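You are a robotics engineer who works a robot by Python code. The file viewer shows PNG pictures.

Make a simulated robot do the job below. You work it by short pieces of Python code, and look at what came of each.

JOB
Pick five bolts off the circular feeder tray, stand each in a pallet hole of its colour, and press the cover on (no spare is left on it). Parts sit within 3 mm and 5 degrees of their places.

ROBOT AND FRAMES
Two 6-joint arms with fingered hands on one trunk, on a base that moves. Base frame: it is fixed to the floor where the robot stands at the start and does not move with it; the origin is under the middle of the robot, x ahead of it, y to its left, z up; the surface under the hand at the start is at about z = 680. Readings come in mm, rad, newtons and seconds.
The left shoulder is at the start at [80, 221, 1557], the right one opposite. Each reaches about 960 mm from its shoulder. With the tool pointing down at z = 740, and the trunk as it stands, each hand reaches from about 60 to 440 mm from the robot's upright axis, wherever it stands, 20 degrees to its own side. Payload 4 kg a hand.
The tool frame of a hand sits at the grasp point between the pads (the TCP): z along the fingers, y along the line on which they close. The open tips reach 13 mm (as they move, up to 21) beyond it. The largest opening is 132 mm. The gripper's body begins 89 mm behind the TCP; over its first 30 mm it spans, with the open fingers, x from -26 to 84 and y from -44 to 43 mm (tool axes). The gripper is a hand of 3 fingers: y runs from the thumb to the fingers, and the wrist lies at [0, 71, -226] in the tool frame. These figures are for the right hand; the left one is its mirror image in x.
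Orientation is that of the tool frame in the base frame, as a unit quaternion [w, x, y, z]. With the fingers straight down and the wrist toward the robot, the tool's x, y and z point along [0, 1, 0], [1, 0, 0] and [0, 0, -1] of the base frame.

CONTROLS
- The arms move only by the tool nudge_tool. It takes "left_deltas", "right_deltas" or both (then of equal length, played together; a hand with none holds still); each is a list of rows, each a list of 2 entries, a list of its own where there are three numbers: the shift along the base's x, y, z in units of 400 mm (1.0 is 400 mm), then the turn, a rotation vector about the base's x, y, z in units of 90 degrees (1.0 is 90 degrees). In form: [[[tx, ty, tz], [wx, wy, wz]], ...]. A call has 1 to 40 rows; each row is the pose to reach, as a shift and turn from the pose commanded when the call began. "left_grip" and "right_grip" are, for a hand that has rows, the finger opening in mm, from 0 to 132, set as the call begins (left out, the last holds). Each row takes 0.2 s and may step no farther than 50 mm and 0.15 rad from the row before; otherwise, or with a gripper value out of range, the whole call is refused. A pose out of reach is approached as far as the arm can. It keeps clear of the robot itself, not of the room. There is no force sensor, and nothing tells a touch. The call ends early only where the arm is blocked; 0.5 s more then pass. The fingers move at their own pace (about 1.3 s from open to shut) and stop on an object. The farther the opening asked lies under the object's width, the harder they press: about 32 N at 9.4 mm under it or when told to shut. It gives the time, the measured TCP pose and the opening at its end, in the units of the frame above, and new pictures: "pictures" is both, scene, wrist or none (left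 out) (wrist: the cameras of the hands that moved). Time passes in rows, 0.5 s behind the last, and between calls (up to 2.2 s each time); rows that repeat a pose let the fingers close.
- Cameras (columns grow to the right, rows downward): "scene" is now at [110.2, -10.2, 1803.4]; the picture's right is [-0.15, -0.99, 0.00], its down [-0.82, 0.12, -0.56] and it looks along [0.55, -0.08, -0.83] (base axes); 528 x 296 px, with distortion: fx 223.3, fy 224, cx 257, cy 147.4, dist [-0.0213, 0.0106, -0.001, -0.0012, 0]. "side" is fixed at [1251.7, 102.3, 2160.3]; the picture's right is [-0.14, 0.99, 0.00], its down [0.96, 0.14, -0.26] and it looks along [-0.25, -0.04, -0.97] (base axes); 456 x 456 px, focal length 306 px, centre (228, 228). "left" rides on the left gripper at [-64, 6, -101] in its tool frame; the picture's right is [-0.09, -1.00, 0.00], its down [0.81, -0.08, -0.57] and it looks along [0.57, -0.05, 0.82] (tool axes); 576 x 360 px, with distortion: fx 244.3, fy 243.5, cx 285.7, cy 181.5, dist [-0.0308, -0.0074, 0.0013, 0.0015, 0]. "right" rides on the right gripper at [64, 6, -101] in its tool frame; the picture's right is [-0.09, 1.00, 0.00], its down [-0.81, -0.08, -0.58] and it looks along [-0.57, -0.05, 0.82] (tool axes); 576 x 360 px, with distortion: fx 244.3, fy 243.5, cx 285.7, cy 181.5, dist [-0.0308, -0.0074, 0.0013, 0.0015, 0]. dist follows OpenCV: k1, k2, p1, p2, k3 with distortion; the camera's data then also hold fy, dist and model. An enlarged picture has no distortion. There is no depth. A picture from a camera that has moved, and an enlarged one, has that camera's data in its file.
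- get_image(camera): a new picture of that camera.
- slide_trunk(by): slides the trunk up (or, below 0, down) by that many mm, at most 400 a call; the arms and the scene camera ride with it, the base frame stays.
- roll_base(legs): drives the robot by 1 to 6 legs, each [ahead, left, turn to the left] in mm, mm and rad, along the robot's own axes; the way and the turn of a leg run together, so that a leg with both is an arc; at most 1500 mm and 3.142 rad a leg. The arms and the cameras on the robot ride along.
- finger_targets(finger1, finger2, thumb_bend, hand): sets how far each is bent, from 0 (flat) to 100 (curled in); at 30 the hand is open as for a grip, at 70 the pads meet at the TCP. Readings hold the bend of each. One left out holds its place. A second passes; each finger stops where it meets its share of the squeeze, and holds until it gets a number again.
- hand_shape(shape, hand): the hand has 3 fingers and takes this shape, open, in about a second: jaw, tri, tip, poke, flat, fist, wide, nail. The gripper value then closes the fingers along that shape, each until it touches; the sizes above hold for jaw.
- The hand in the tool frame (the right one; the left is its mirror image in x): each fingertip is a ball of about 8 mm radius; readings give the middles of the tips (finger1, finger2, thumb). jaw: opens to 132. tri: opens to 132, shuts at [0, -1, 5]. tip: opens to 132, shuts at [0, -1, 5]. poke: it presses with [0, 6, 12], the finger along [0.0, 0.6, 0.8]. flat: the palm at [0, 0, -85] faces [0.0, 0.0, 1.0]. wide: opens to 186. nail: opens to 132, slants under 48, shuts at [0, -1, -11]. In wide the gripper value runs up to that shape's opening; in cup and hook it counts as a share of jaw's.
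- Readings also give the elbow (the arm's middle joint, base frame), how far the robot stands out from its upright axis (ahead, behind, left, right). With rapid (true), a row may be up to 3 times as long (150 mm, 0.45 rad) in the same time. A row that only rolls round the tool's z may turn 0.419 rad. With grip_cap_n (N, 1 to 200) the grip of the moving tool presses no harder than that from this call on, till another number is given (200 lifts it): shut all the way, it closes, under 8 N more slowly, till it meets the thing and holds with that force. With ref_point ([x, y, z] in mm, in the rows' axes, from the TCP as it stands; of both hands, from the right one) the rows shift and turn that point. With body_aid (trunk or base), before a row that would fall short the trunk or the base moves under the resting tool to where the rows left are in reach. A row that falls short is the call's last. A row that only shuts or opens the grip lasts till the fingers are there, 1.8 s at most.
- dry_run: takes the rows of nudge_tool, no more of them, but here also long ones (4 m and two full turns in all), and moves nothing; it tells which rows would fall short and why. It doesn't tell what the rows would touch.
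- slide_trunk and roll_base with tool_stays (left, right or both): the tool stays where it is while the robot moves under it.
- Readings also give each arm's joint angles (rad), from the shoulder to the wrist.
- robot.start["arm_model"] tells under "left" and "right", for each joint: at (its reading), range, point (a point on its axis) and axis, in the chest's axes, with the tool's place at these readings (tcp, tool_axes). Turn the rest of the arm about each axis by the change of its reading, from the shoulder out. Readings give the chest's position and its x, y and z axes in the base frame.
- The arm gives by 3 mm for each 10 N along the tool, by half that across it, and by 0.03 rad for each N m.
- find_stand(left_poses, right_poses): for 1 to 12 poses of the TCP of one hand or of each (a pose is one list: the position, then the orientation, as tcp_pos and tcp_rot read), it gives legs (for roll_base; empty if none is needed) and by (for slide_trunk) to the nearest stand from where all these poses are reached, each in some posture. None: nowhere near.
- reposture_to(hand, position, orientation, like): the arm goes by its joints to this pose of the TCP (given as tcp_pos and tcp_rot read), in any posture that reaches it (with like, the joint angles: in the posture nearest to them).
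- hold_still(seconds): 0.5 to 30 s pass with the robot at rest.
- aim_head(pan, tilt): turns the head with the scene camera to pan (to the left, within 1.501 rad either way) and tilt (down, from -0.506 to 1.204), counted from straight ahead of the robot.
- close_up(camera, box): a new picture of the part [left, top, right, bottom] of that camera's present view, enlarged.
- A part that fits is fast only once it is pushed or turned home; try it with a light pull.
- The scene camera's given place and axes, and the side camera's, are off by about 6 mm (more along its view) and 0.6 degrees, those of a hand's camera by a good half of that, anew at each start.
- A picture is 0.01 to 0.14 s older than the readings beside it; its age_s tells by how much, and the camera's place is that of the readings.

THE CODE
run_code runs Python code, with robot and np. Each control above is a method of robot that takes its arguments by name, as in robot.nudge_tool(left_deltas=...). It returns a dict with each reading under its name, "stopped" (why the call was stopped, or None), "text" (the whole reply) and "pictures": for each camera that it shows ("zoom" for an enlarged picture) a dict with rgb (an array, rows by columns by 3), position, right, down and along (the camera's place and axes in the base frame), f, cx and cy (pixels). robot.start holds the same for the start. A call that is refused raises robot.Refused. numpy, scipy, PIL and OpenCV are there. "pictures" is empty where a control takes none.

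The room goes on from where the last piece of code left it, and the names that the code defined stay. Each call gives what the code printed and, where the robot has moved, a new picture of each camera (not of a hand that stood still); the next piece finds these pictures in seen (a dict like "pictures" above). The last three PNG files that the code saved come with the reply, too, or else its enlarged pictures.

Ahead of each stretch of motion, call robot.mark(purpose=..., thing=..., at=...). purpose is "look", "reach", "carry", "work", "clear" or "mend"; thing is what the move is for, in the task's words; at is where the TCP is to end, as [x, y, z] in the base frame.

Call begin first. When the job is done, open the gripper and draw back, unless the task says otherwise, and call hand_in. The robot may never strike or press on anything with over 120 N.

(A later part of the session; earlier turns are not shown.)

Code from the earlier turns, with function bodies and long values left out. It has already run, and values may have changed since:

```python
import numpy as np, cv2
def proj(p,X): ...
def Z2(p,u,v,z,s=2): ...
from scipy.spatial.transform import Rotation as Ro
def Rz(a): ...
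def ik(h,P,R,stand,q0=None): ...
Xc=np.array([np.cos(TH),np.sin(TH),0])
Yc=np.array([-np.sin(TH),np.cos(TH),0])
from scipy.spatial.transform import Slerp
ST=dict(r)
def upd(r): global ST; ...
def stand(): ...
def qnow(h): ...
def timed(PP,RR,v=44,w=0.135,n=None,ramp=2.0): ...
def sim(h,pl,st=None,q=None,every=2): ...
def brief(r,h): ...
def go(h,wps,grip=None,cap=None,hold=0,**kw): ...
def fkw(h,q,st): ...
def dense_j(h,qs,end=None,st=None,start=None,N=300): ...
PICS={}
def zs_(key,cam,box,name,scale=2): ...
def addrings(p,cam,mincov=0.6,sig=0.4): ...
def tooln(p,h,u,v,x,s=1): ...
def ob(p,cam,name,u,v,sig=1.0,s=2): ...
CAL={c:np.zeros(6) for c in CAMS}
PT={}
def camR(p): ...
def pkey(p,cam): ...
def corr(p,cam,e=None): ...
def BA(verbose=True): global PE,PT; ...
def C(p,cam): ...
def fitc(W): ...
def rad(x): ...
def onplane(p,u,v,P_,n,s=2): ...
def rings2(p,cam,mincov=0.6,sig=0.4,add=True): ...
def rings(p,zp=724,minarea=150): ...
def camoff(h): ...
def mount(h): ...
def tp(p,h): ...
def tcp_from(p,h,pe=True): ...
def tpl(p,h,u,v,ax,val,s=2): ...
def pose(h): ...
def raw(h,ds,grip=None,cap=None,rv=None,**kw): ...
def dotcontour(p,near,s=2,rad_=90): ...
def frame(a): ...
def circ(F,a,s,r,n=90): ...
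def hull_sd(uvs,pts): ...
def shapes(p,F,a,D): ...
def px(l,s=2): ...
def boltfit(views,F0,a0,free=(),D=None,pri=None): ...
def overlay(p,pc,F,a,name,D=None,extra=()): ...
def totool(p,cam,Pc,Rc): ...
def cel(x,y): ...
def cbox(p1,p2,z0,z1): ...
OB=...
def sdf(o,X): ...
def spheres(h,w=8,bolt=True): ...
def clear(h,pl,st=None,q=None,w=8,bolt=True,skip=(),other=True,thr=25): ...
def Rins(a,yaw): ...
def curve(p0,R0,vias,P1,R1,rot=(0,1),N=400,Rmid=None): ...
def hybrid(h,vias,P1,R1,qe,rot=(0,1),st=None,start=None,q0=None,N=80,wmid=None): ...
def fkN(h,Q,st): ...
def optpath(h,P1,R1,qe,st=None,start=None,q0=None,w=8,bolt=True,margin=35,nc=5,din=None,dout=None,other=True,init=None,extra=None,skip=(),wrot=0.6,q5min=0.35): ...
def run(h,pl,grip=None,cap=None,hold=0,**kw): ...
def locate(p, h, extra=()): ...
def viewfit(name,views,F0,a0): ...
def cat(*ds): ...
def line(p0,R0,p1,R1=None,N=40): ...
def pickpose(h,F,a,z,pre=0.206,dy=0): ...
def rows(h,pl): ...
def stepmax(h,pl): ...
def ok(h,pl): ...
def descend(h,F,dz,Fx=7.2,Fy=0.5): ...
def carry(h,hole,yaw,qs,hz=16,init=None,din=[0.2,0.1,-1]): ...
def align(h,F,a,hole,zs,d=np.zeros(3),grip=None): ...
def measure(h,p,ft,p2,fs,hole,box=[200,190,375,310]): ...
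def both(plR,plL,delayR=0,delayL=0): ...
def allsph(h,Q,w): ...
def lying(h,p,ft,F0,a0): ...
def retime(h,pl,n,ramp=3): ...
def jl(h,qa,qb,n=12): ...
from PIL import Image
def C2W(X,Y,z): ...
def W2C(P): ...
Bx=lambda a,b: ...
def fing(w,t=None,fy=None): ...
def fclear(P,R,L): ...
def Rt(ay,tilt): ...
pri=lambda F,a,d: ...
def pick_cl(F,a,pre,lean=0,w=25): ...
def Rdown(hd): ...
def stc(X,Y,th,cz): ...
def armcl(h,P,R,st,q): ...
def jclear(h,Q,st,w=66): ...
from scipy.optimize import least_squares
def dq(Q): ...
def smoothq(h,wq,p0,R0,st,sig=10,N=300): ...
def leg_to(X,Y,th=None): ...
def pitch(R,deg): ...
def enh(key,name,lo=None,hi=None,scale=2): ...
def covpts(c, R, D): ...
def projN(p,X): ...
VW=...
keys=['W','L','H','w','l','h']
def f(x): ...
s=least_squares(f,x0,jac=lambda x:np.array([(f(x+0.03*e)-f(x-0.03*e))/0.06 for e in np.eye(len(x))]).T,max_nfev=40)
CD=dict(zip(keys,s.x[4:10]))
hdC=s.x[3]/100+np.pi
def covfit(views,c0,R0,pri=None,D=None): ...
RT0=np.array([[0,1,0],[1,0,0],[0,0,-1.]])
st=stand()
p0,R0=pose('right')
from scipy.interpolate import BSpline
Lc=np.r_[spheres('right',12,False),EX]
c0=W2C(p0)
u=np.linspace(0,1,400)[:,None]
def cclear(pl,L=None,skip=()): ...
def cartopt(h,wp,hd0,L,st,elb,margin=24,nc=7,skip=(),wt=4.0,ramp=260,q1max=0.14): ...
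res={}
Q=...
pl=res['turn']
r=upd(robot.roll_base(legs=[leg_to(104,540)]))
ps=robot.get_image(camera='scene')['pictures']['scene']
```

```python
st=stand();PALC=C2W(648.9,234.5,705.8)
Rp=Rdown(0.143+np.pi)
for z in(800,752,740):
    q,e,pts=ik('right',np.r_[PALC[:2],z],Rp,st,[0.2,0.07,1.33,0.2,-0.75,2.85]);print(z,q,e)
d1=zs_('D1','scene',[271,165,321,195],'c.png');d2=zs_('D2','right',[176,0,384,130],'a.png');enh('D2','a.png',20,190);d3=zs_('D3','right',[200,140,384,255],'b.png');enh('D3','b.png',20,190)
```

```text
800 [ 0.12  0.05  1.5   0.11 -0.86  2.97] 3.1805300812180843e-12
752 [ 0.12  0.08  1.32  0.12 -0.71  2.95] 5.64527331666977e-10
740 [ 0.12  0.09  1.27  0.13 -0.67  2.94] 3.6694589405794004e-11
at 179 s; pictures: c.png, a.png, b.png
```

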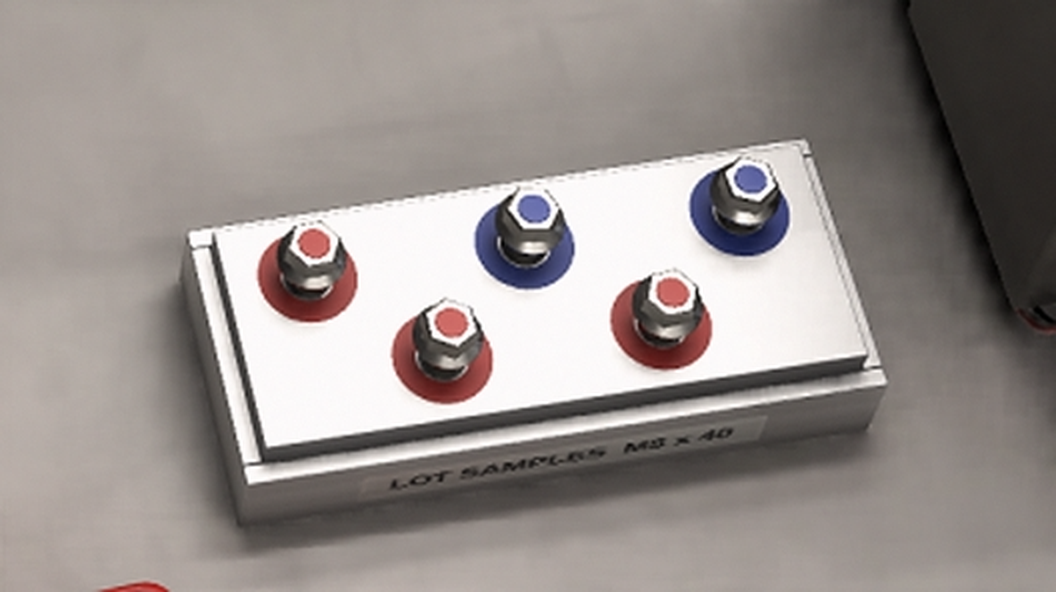

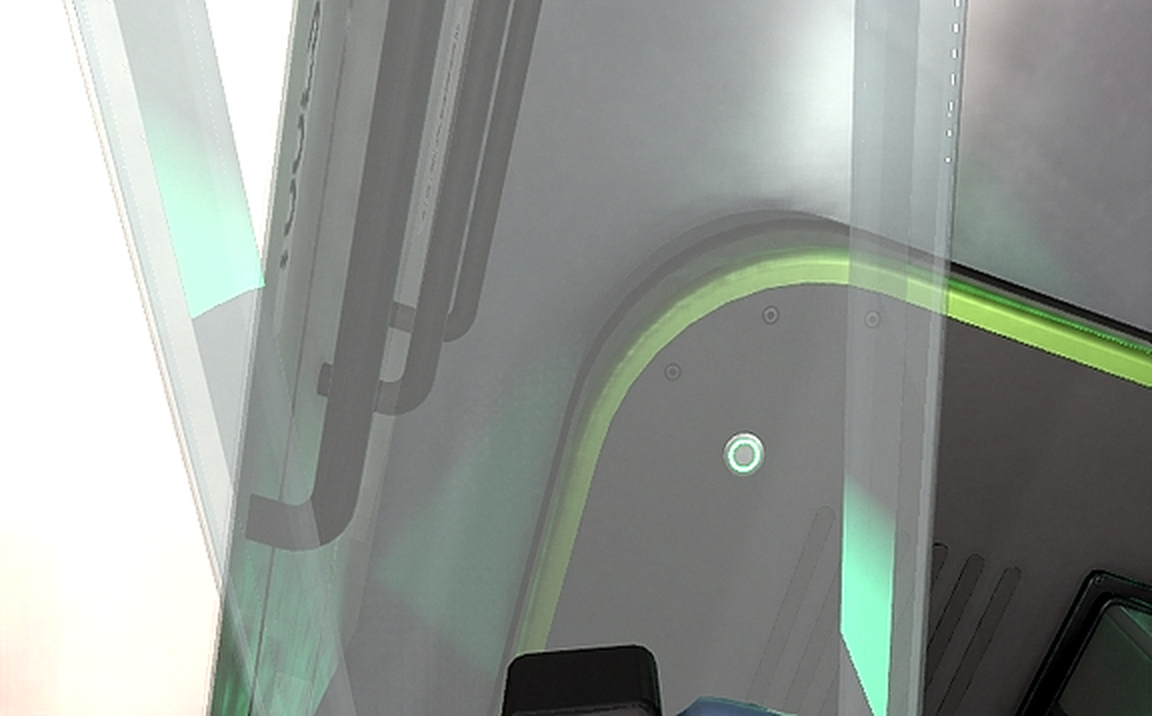

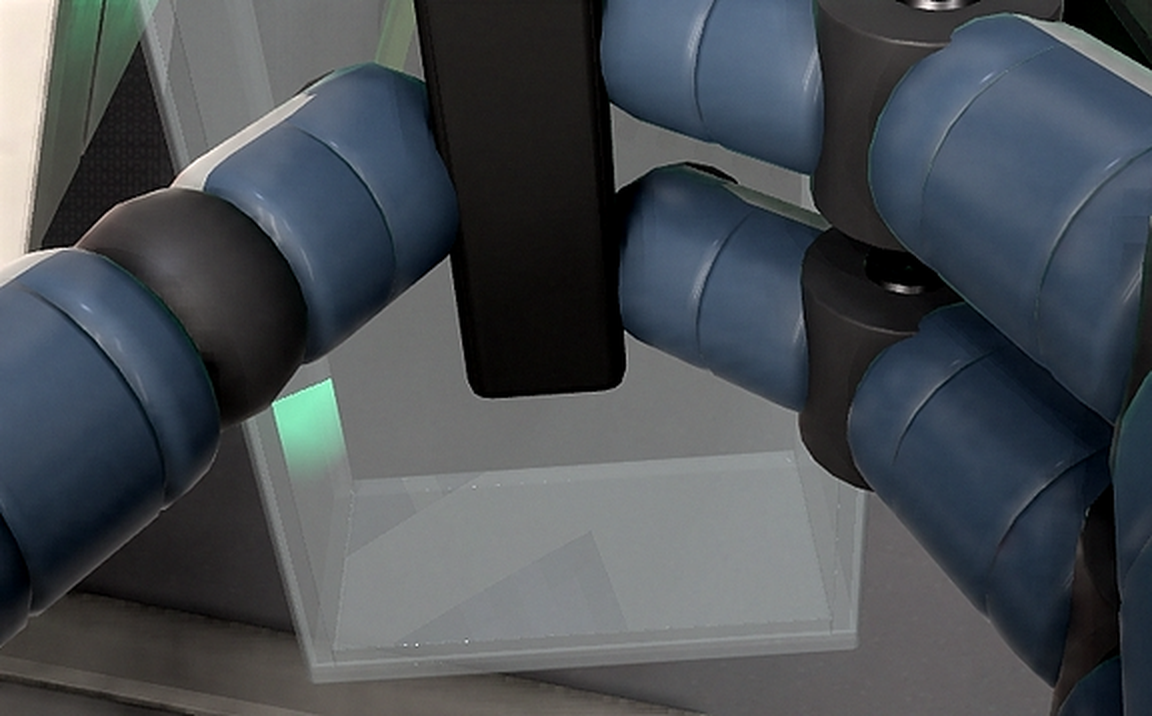

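```python
def ledge(p,A,B,pts):
    a=proj(p,A);b=proj(p,B);d=(b-a)/np.linalg.norm(b-a);return (px(pts)-a)@np.array([-d[1],d[0]])
def cedges(D):
    W,L,H,t,tt=D['W']/2,D['L']/2,D['H'],D['t'],D['tt'];E={}
    for sx,nx in((-1,'m'),(1,'p')):
        E['top_x'+nx]=([sx*W,-30,0],[sx*W,30,0]);E['bot_x'+nx]=([sx*W,-30,-H],[sx*W,30,-H]);E['ib_x'+nx]=([sx*(W-t),-30,-H],[sx*(W-t),30,-H]);E['it_x'+nx]=([sx*(W-t),-30,-tt],[sx*(W-t),30,-tt])
        E['top_y'+nx]=([-30,sx*L,0],[30,sx*L,0]);E['bot_y'+nx]=([-30,sx*L,-H],[30,sx*L,-H]);E['ib_y'+nx]=([-30,sx*(L-t),-H],[30,sx*(L-t),-H]);E['it_y'+nx]=([-30,sx*(L-t),-tt],[30,sx*(L-t),-tt])
    return {k:np.array(v,float) for k,v in E.items()}
def cres(p,ft,c,R,D):
    S=covpts(c,R,D);E=cedges(D);o=[]
    for nm,pts in ft.items():
        o.append(hull_sd(projN(p,S[nm]),px(pts)) if nm in S else ledge(p,*(E[nm]@R.T+c),pts))
    return np.concatenate(o)
# cover x = tool y, cover y = tool x
fD2=dict(top_xm=[(63,2),(140,300),(216,590)],top_xp=[(968,5),(950,270),(929,650)],ib_xm=[(205,2),(264,287)],ib_xp=[(855,5),(848,280),(841,630)],knob=[(530,654),(625,645),(507,680),(659,690)])
fD3=dict(top_xm=[(140,40),(172,165),(245,430),(308,668)],top_xp=[(868,500),(859,635)],top_ym=[(330,683),(600,663),(845,649)],ib_ym=[(360,480),(600,465),(785,452)],ib_xm=[(331,380),(352,478)],it_ym=[(345,650),(600,634),(810,621)],knob=[(415,10),(455,290),(468,375),(495,398),(605,390),(625,360),(612,150)])
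VH=[(tp(d2,'right'),fD2),(tp(d3,'right'),fD3)]
VWc=[(corr(PICS[k],cam,CAL[cam]),ft,g) for k,cam,ft,g in VW]
keys2=['W','L','H','w','l','h','t','tt']
def f(x):
    D=dict(zip(keys2,x[:8]));o=[]
    c=x[8:11];R=Ro.from_rotvec(x[11:14]/100).as_matrix()@RT0
    for p,ft in VH:o.append(cres(p,ft,c,R,D))
    off=np.r_[0,0,0,x[18:24]].reshape(3,3);Rw=Ro.from_rotvec([x[24]/100,x[25]/100,0]).as_matrix()@Rz(x[17]/100)
    for p,ft,g in VWc:o.append(cres(p,ft,x[14:17]+off[g],Rw,D))
    o.append(x[18:24]/2.5);o.append(x[24:26]/0.4);o.append([(x[6]-x[7])*2])
    return np.concatenate(o)
x0=np.r_[[CD[k] for k in keys],2,2,1,1,14.6,0,0,0,s.x[:4],np.zeros(8)]
s2=least_squares(f,x0,jac=lambda x:np.array([(f(x+0.03*e)-f(x-0.03*e))/0.06 for e in np.eye(len(x))]).T,max_nfev=40)
CD2=dict(zip(keys2,s2.x[:8]));print({k:round(float(v),1) for k,v in CD2.items()},s2.x[8:11],np.degrees(s2.x[11:14]/100),np.sqrt((s2.fun**2).mean()));print(s2.fun[:40].round(1))
print((np.sqrt(np.diag(np.linalg.inv(s2.jac.T@s2.jac)))*0.6)[:14])
cH=s2.x[8:11].copy();RH=Ro.from_rotvec(s2.x[11:14]/100).as_matrix()@RT0
S1=corr(d1,'scene',CAL['scene'])
print([ (Z2(S1,u,v,714.15)-PT[k])[:2] for k,u,v in[('H1',740,211),('H2',661,322),('H3',524,243),('H4',442,356),('H5',308,276)]])
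```

```text
{'W': 64.0, 'L': 152.9, 'H': 30.8, 'w': 13.1, 'l': 42.1, 'h': 15.5, 't': 2.8, 'tt': 2.4} [ 0.89  0.93 14.5 ] [1.03 0.69 0.33] 0.7745044702038502
[ 0.5 -0.2 -0.4  0.1 -0.4  1.4  0.5 -0.1 -0.5 -0.7  0.   0.2 -0.3  0.
 -1.2 -0.2 -0.7  0.9  1.1 -0.5 -0.6 -0.  -1.3 -0.4 -0.   0.8  0.7 -0.1
 -0.  -0.2  0.2  0.5 -1.5 -1.3 -0.8  0.   0.1 -1.2 -1.4  1. ]
[0.31 0.74 0.22 0.09 0.24 0.17 0.07 0.13 0.33 0.04 0.56 0.12 0.14 0.05]
[array([-1.62, -0.12]), array([-1.36,  0.1 ]), array([-1.46,  0.18]), array([-1.48,  0.25]), array([-1.48,  0.03])]
at 179 s; pictures: none, as the robot has not moved
```

```python
CD=CD2
Rcov=Rz(0.143+np.pi)   # wanted cover axes in the base frame (x across toward the robot)
print((Rdown(0.143+np.pi)@RT0).round(2),Rcov.round(2))
def tool_for(cw,Rw): R=Rw@RH.T;return cw-R@cH,R
dloc=np.array([-1.0,0.1,0])
Ph,Rh=tool_for(C2W(648.9,234.5,713.8+4.5+CD['H'])+dloc,Rcov)
p0,R0=pose('right');q0=ik('right',p0,R0,st,qnow('right'))[0];print(q0,qnow('right'))
qh,e,_=ik('right',Ph,Rh,st,[0.12,0.07,1.33,0.12,-0.75,2.93]);print(qh,e)
u=np.linspace(0,1,200)
ctrl=np.array([p0,p0+(Ph-p0)*0.45+[0,0,25],Ph+[-40,3,70],Ph+[0,0,52],Ph+[0,0,25],Ph]);kn=np.r_[0,0,0,np.linspace(0,1,4),1,1,1]
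PP=BSpline.design_matrix(u,kn,3).toarray()@ctrl;fr=np.clip(np.r_[0,np.cumsum(np.linalg.norm(np.diff(PP,axis=0),axis=1))]/330,0,1);fr=fr*fr*(3-2*fr)
RR=Slerp([0,1],Ro.from_matrix([R0,Rh]))(fr)
pl=timed(PP,RR,v=36,ramp=4);cclear(pl,skip=('table',));Q=clear('right',pl,w=12,bolt=False,thr=45);print(Q[:,5]);ok('right',pl)
for dy in(-1,-2,-3):
    ext=(np.r_[pl[0],[Ph-[0,0,16]]],Ro.concatenate([pl[1],Ro.from_matrix([Rz(np.radians(dy))@Rh])]));print(dy,ik('right',ext[0][-1],Rz(np.radians(dy))@Rh,st,qh)[:2]);ok('right',ext)
```

```text
[[-0.99  0.14  0.  ]
 [-0.14 -0.99  0.  ]
 [ 0.    0.    1.  ]] [[-0.99  0.14  0.  ]
 [-0.14 -0.99  0.  ]
 [ 0.    0.    1.  ]]
[ 0.06 -0.79  2.28  0.36 -0.88  2.55] [ 0.03 -0.79  2.29  0.34 -0.87  2.6 ]
[ 0.13  0.08  1.36  0.14 -0.77  2.94] 3.826159428693133e-13
[350. 303. 861.] {'bin': 146, 'lpost': 224, 'lwall': 228}
[361. 300. 859.] {'bin': 138, 'lpost': 216, 'lwall': 220}
[381. 295. 857.] {'bin': 124, 'lpost': 203, 'pallet': 204}
[409. 289. 853.] {'bin': 106, 'pallet': 179, 'h4': 182}
[441. 282. 849.] {'bin': 88, 'pallet': 152, 'h2': 153}
[473. 275. 845.] {'bin': 77, 'h2': 126, 'cable': 127}
[504. 268. 842.] {'bin': 74, 'h2': 101, 'cable': 101}
[536. 261. 838.] {'bin': 71, 'cable': 79, 'h2': 79}
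[568. 254. 835.] {'h2': 60, 'cable': 61, 'h4': 61}
[600. 246. 831.] {'h4': 49, 'h2': 49, 'cable': 51}
[630. 240. 822.] {'h3': 40, 'h1': 41, 'h5': 41}
[647. 236. 800.] {'h3': 19, 'h5': 19, 'h1': 20}
[649. 235. 780.] {'h3': 1, 'h4': 1, 'h5': 1}
[649. 235. 768.] {'h4': -2, 'h3': -1, 'h5': 0}
[649. 235. 764.] {'h4': -2, 'h3': -1, 'h5': 0}
rows 15 ikerr 0.0 maxdq [0.02 0.09 0.12 0.04 0.07 0.07] qend [ 0.13  0.08  1.36  0.14 -0.77  2.94]
{'grey': (31.7, 14, 21), 'pallet': (35.2, 14, 0), 'h5': (38.0, 14, 5), 'h3': (16.4, 14, 10), 'h4': (17.0, 14, 5), 'h1': (40.7, 14, 0), 'h2': (18.1, 14, 0)}
[2.55 2.55 2.55 2.58 2.64 2.7  2.77 2.83 2.89 2.94 2.96 2.96 2.95 2.95
 2.94]
every row is in reach
-1 (array([ 0.12,  0.09,  1.29,  0.12, -0.72,  2.96]), np.float64(1.0577848767379727e-10))
every row is in reach
-2 (array([ 0.12,  0.09,  1.29,  0.11, -0.71,  2.99]), np.float64(7.653168779431263e-12))
every row is in reach
-3 (array([ 0.12,  0.09,  1.29,  0.11, -0.71,  3.  ]), np.float64(2.050519262747126))
every row is in reach
at 179 s; pictures: scene, side
```

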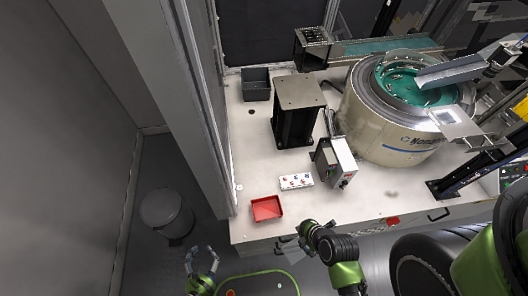

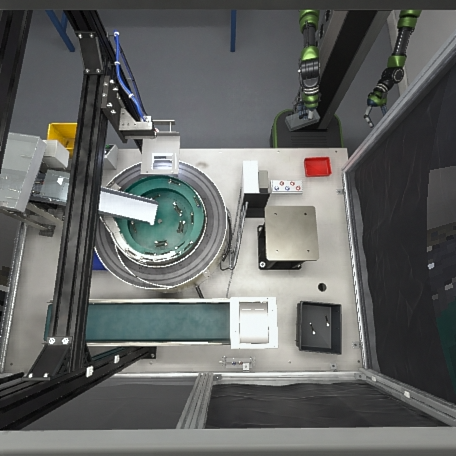

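```python
r=upd(robot.roll_base(legs=[leg_to(106,550)]));st=stand();print(W2C([*st[:2],0]))
d1=zs_('D4','scene',[280,163,330,193],'c.png')
S1=corr(d1,'scene',CAL['scene']);ds=[]
for col,c_,rr_,cov_,uv in rings(S1,PT['H1'][2]):
    i=min(range(1,6),key=lambda i:np.linalg.norm(PT['H%d'%i]-c_));print(i,(c_-PT['H%d'%i])[:2],round(rr_,1),round(cov_,2))
p0,R0=pose('right')
ctrl=np.array([p0,p0+(Ph-p0)*0.45+[0,0,25],Ph+[-40,8,70],Ph+[0,0,52],Ph+[0,0,25],Ph]);PP=BSpline.design_matrix(u,kn,3).toarray()@ctrl
fr=np.clip(np.r_[0,np.cumsum(np.linalg.norm(np.diff(PP,axis=0),axis=1))]/330,0,1);fr=fr*fr*(3-2*fr);RR=Slerp([0,1],Ro.from_matrix([R0,Rh]))(fr)
pl=timed(PP,RR,v=34,ramp=4.5);cclear(pl,skip=('table',));Q=clear('right',pl,w=12,bolt=False,thr=45);print(Q[:,5],Q[:,0]);print(ok('right',pl))
```

```text
[106.99 552.19   0.  ]
4 [-1.87  0.12] 11.8 0.75
4 [ 7.73 -4.1 ] 4.2 0.14
2 [-1.88  0.05] 11.8 0.78
5 [-1.71  0.05] 11.8 0.78
3 [-1.81  0.05] 11.7 0.75
1 [-1.78 -0.06] 11.8 0.78
[351. 350. 861.] {'bin': 133, 'lpost': 198, 'lwall': 204}
[361. 346. 860.] {'bin': 126, 'lpost': 190, 'lwall': 197}
[378. 340. 858.] {'bin': 116, 'lpost': 179, 'lwall': 184}
[401. 331. 855.] {'bin': 104, 'lpost': 164, 'lwall': 167}
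[430. 319. 851.] {'bin': 90, 'lpost': 149, 'lwall': 150}
[460. 308. 847.] {'bin': 80, 'h4': 136, 'pallet': 137}
[490. 296. 844.] {'bin': 75, 'h4': 114, 'h2': 115}
[520. 285. 840.] {'bin': 72, 'h2': 90, 'h4': 92}
[550. 273. 837.] {'bin': 69, 'h2': 69, 'h4': 72}
[580. 261. 834.] {'h4': 55, 'h2': 55, 'bin': 66}
[610. 250. 829.] {'h4': 47, 'h2': 47, 'h3': 49}
[637. 240. 818.] {'h3': 36, 'h1': 36, 'h5': 36}
[648. 236. 796.] {'h3': 14, 'h5': 15, 'h1': 16}
[649. 235. 778.] {'h4': -1, 'h3': 0, 'h5': 0}
[649. 235. 767.] {'h4': -2, 'h3': -1, 'h5': 0}
[649. 235. 764.] {'h4': -2, 'h3': -1, 'h5': 0}
rows 16 ikerr 0.0 maxdq [0.03 0.09 0.12 0.03 0.07 0.06] qend [ 0.25  0.09  1.34  0.24 -0.79  2.78]
{'grey': (31.7, 15, 21), 'pallet': (35.2, 15, 0), 'h5': (38.0, 15, 5), 'h3': (16.4, 15, 10), 'h4': (17.0, 15, 5), 'h1': (40.7, 15, 0), 'h2': (18.1, 15, 0)}
[2.55 2.53 2.51 2.51 2.54 2.59 2.65 2.7  2.76 2.8  2.83 2.83 2.81 2.8
 2.79 2.78] [0.08 0.1  0.14 0.17 0.19 0.2  0.21 0.22 0.23 0.23 0.24 0.24 0.25 0.25
 0.25 0.25]
every row is in reach
True
at 181 s; pictures: scene, right, left, side, c.png
```

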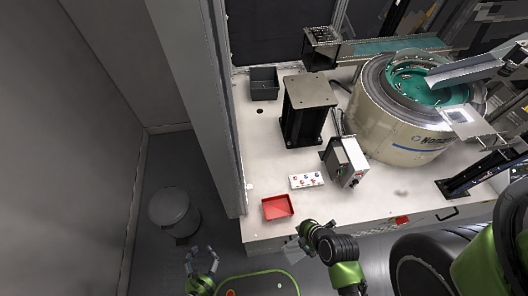

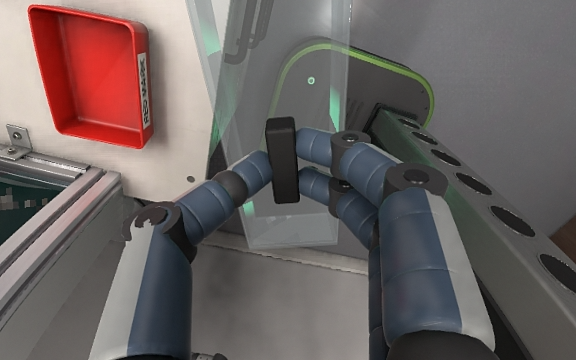

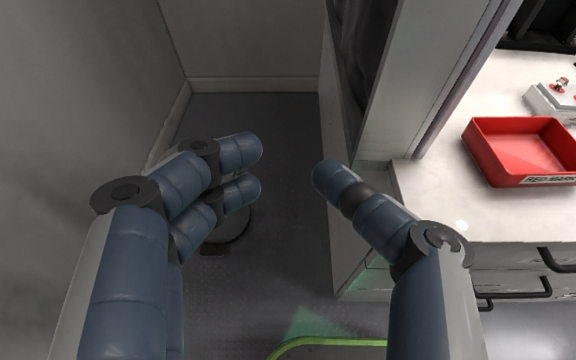

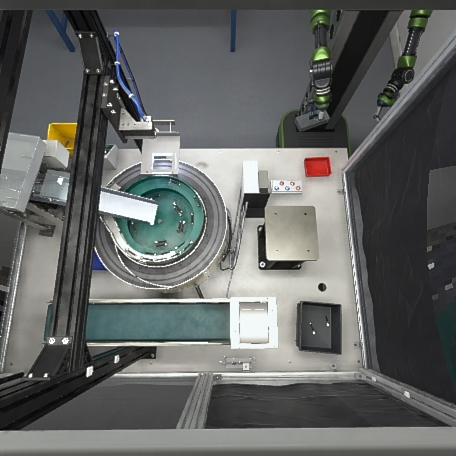

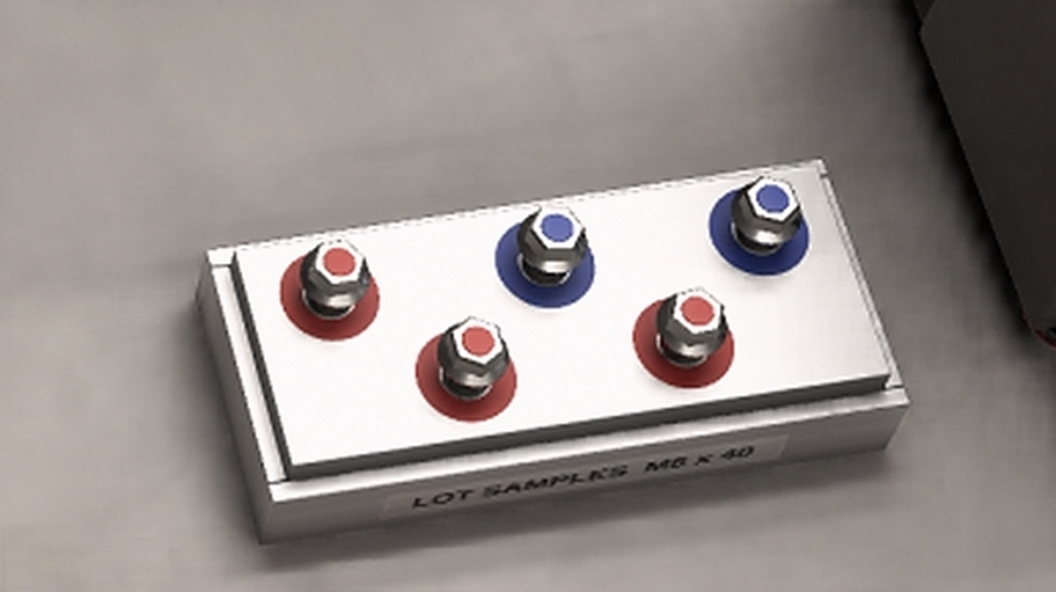

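```python
pl2=(pl[0]+np.linspace(0,1,len(pl[0]))[:,None]*[0,0,1.5],pl[1])
r=run('right',pl2)
e1=zs_('E1','right',[176,0,384,130],'a.png');e2=zs_('E2','right',[200,150,376,260],'b.png');e3=zs_('E3','side',[268,166,306,204],'c.png')
```

```text
stopped None t 184.4
right [609.3, 325.3, 764.3] [0.007, 0.76, -0.649, -0.009] w 9.8 [[11.7, 12.4, 3.5], [-12.3, 12.5, 5.6], [0.3, -13.2, 4.0]] [68.0, 67.0, 68.0] q [0.236, 0.105, 0.0, 1.337, 0.229, -0.796, 2.787]
base [27.2, 561.7, 0.142] chest [26.6, 560.6, 1442.3]
camtcp [609.56 324.47 763.98] target [608.92 325.57 765.11]
at 184 s; pictures: scene, right, side, a.png, b.png, c.png
```

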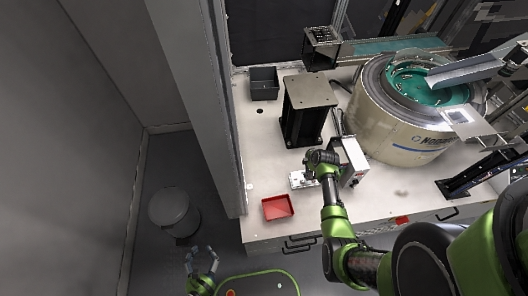

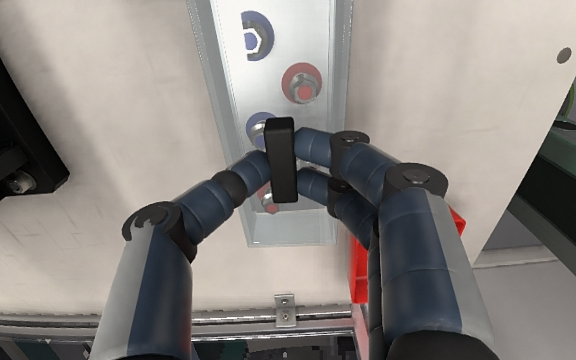

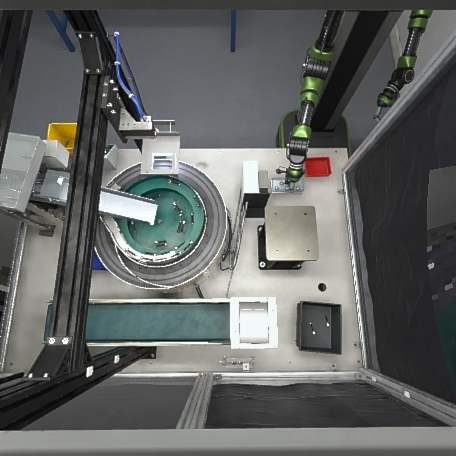

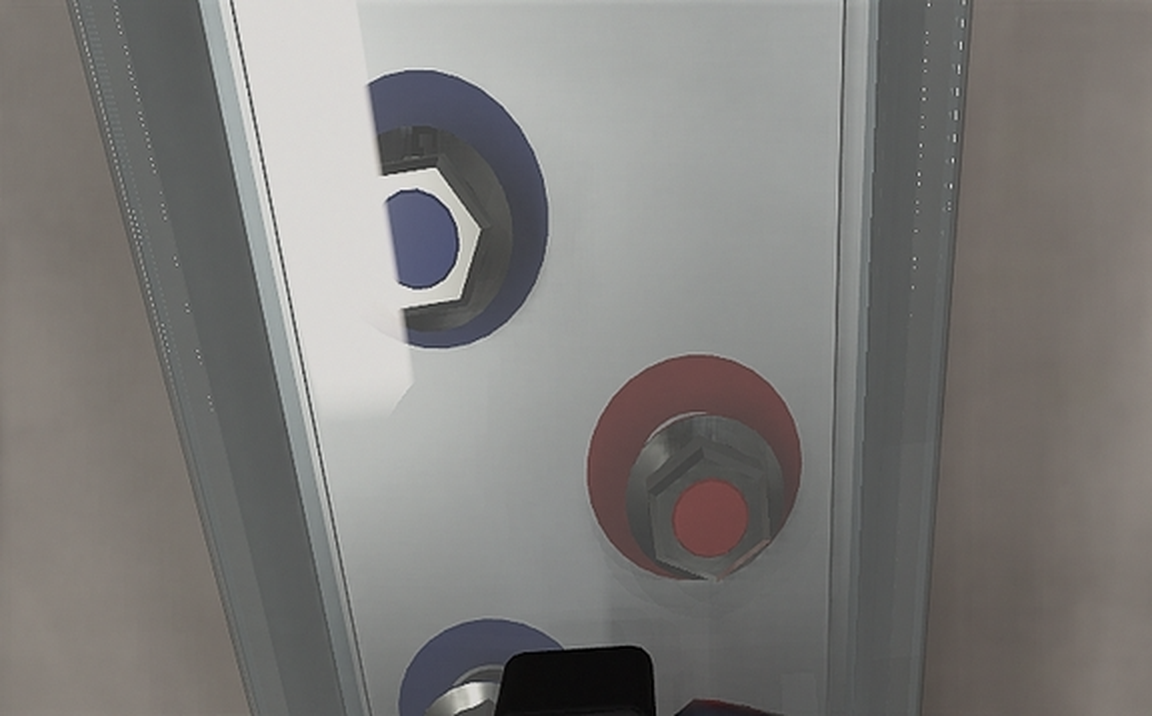

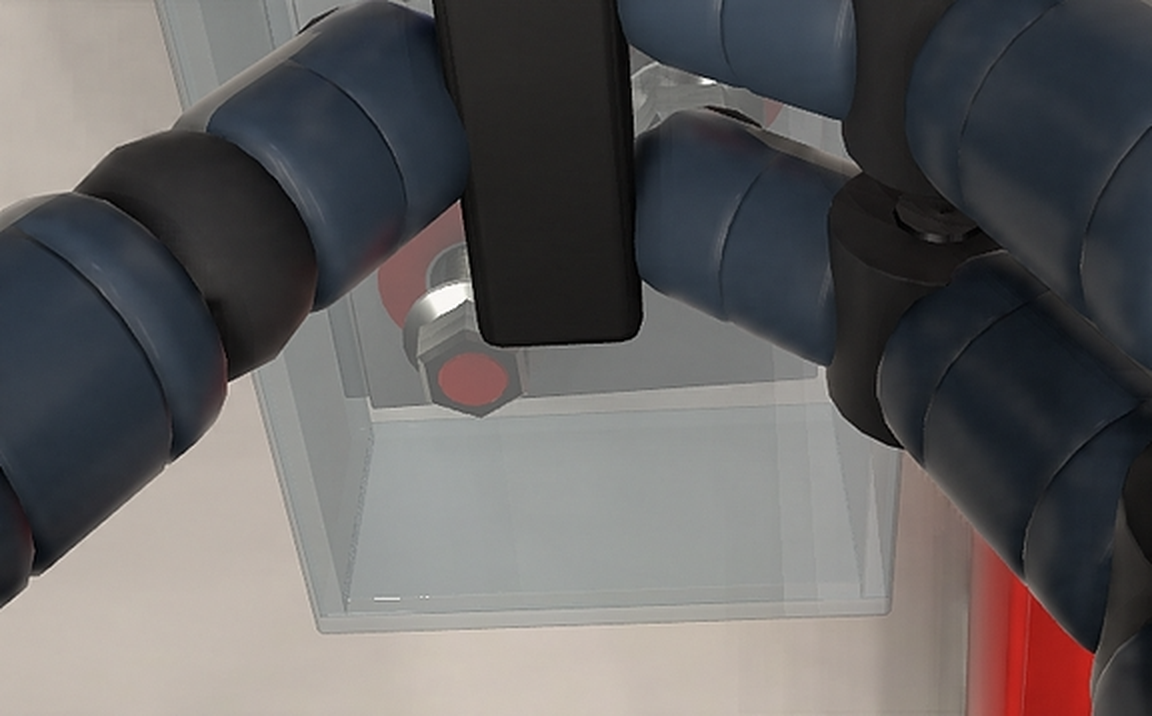

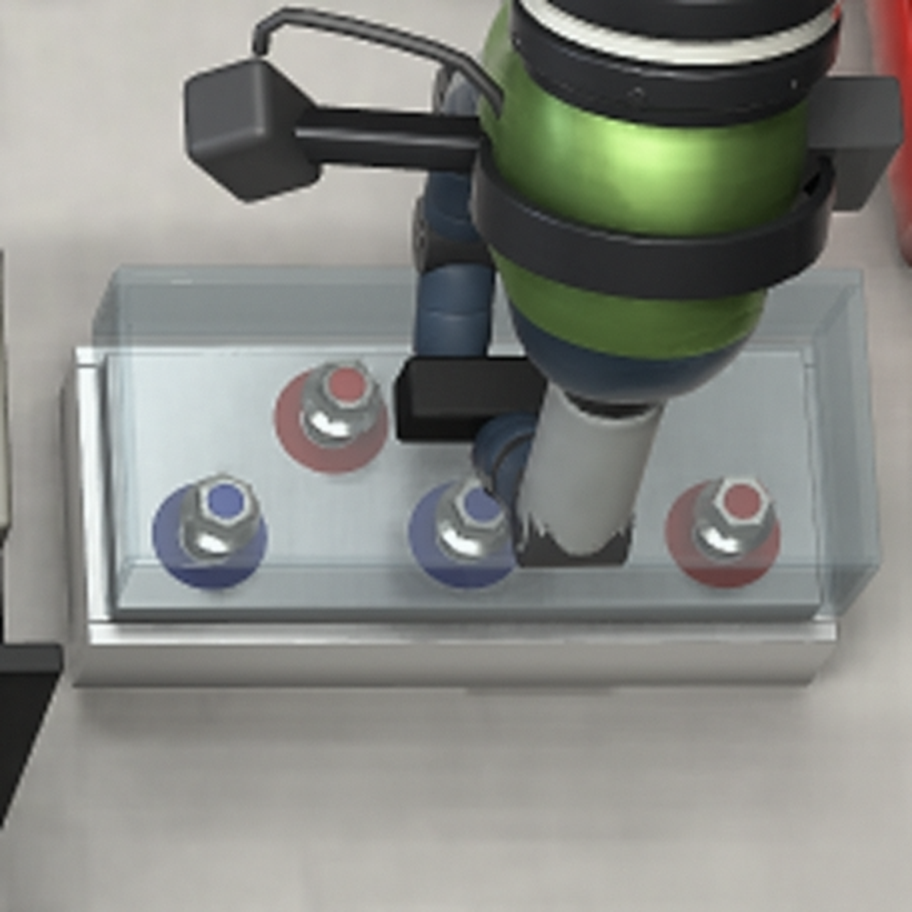

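```python
e4=zs_('E4','right',[182,0,278,60],'a.png');enh('E4','a.png',60,215)
e5=zs_('E5','right',[282,0,378,60],'b.png');enh('E5','b.png',60,190)
e6=zs_('E6','right',[240,190,344,255],'c.png');enh('E6','c.png',100,190)
```

```text
at 184 s; pictures: a.png, b.png, c.png
```

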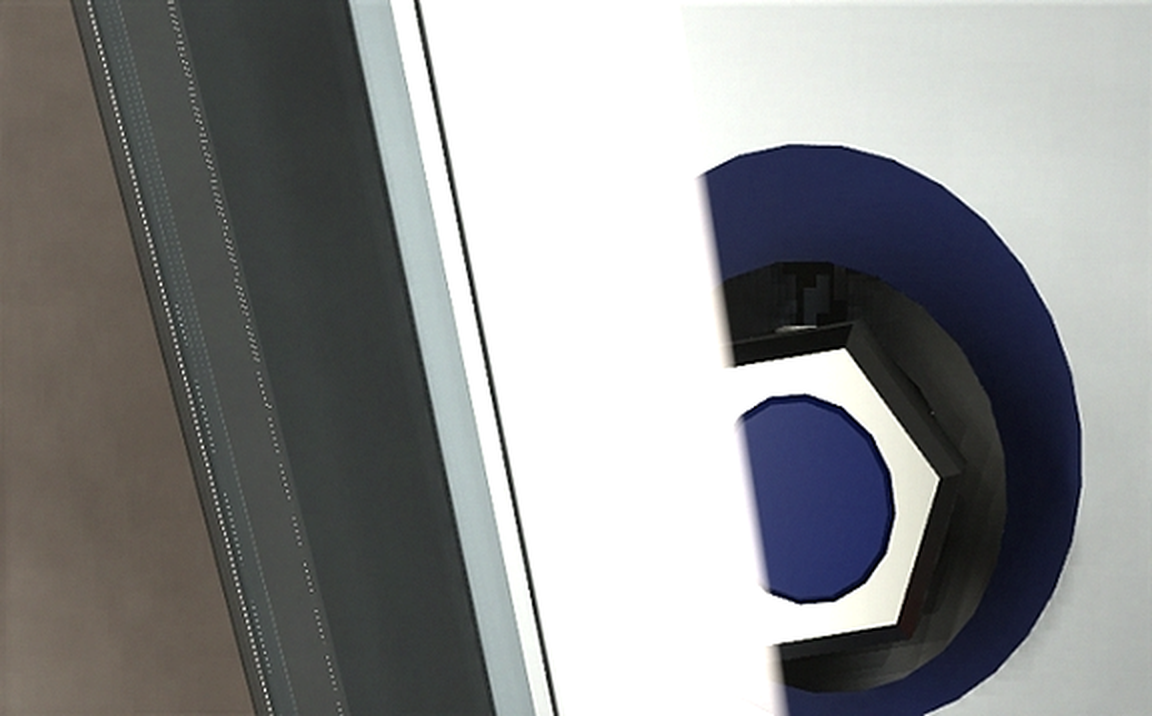

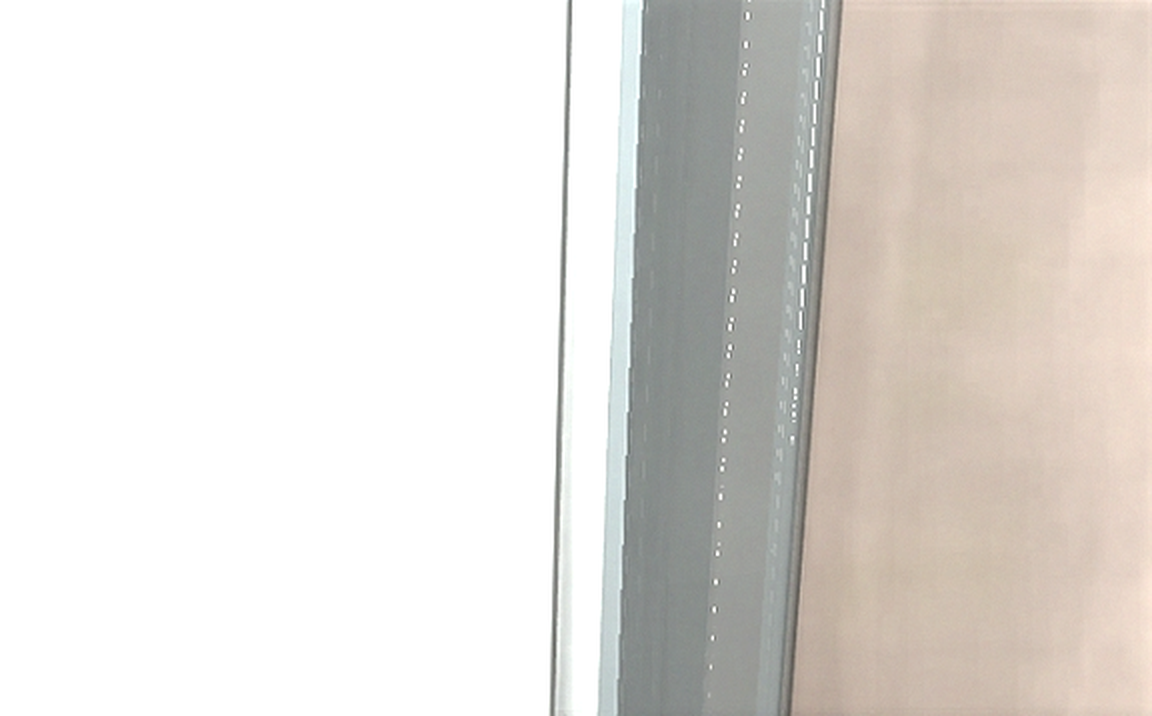

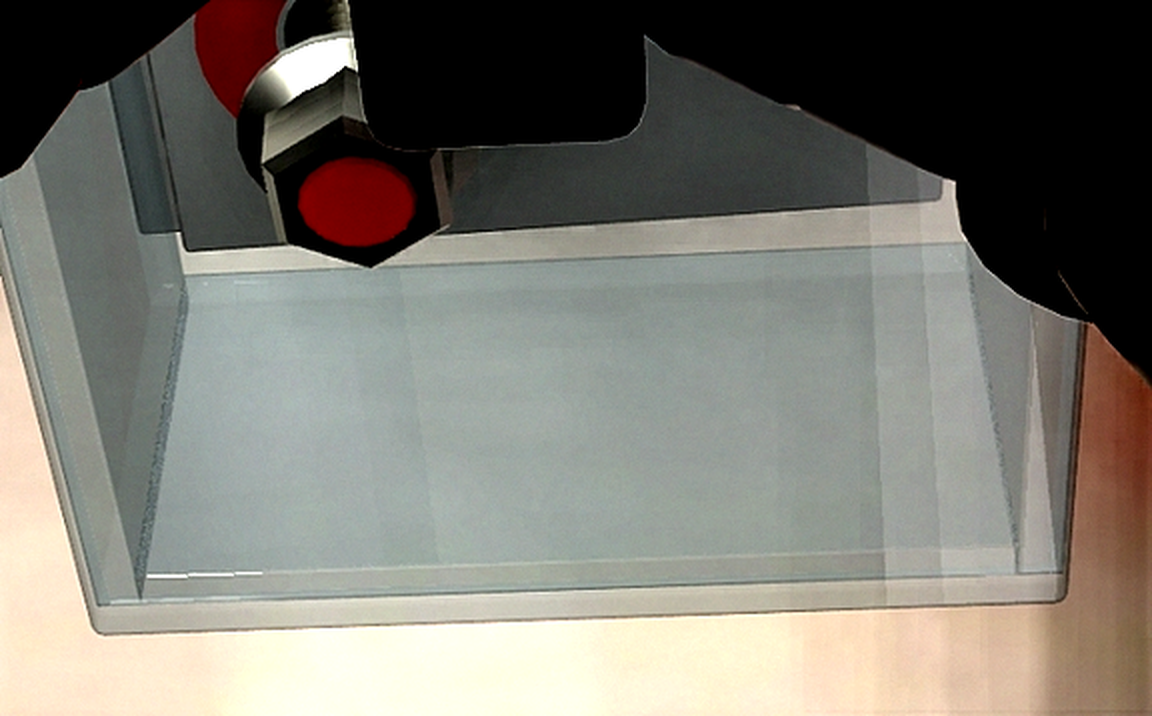

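```python
e7=zs_('E7','scene',[280,163,330,193],'c.png');e8=zs_('E8','left',[496,60,576,125],'a.png');e9=zs_('E9','side',[269,174,307,196],'b.png');enh('E9','b.png',90,230)
```

```text
at 184 s; pictures: c.png, a.png, b.png
```

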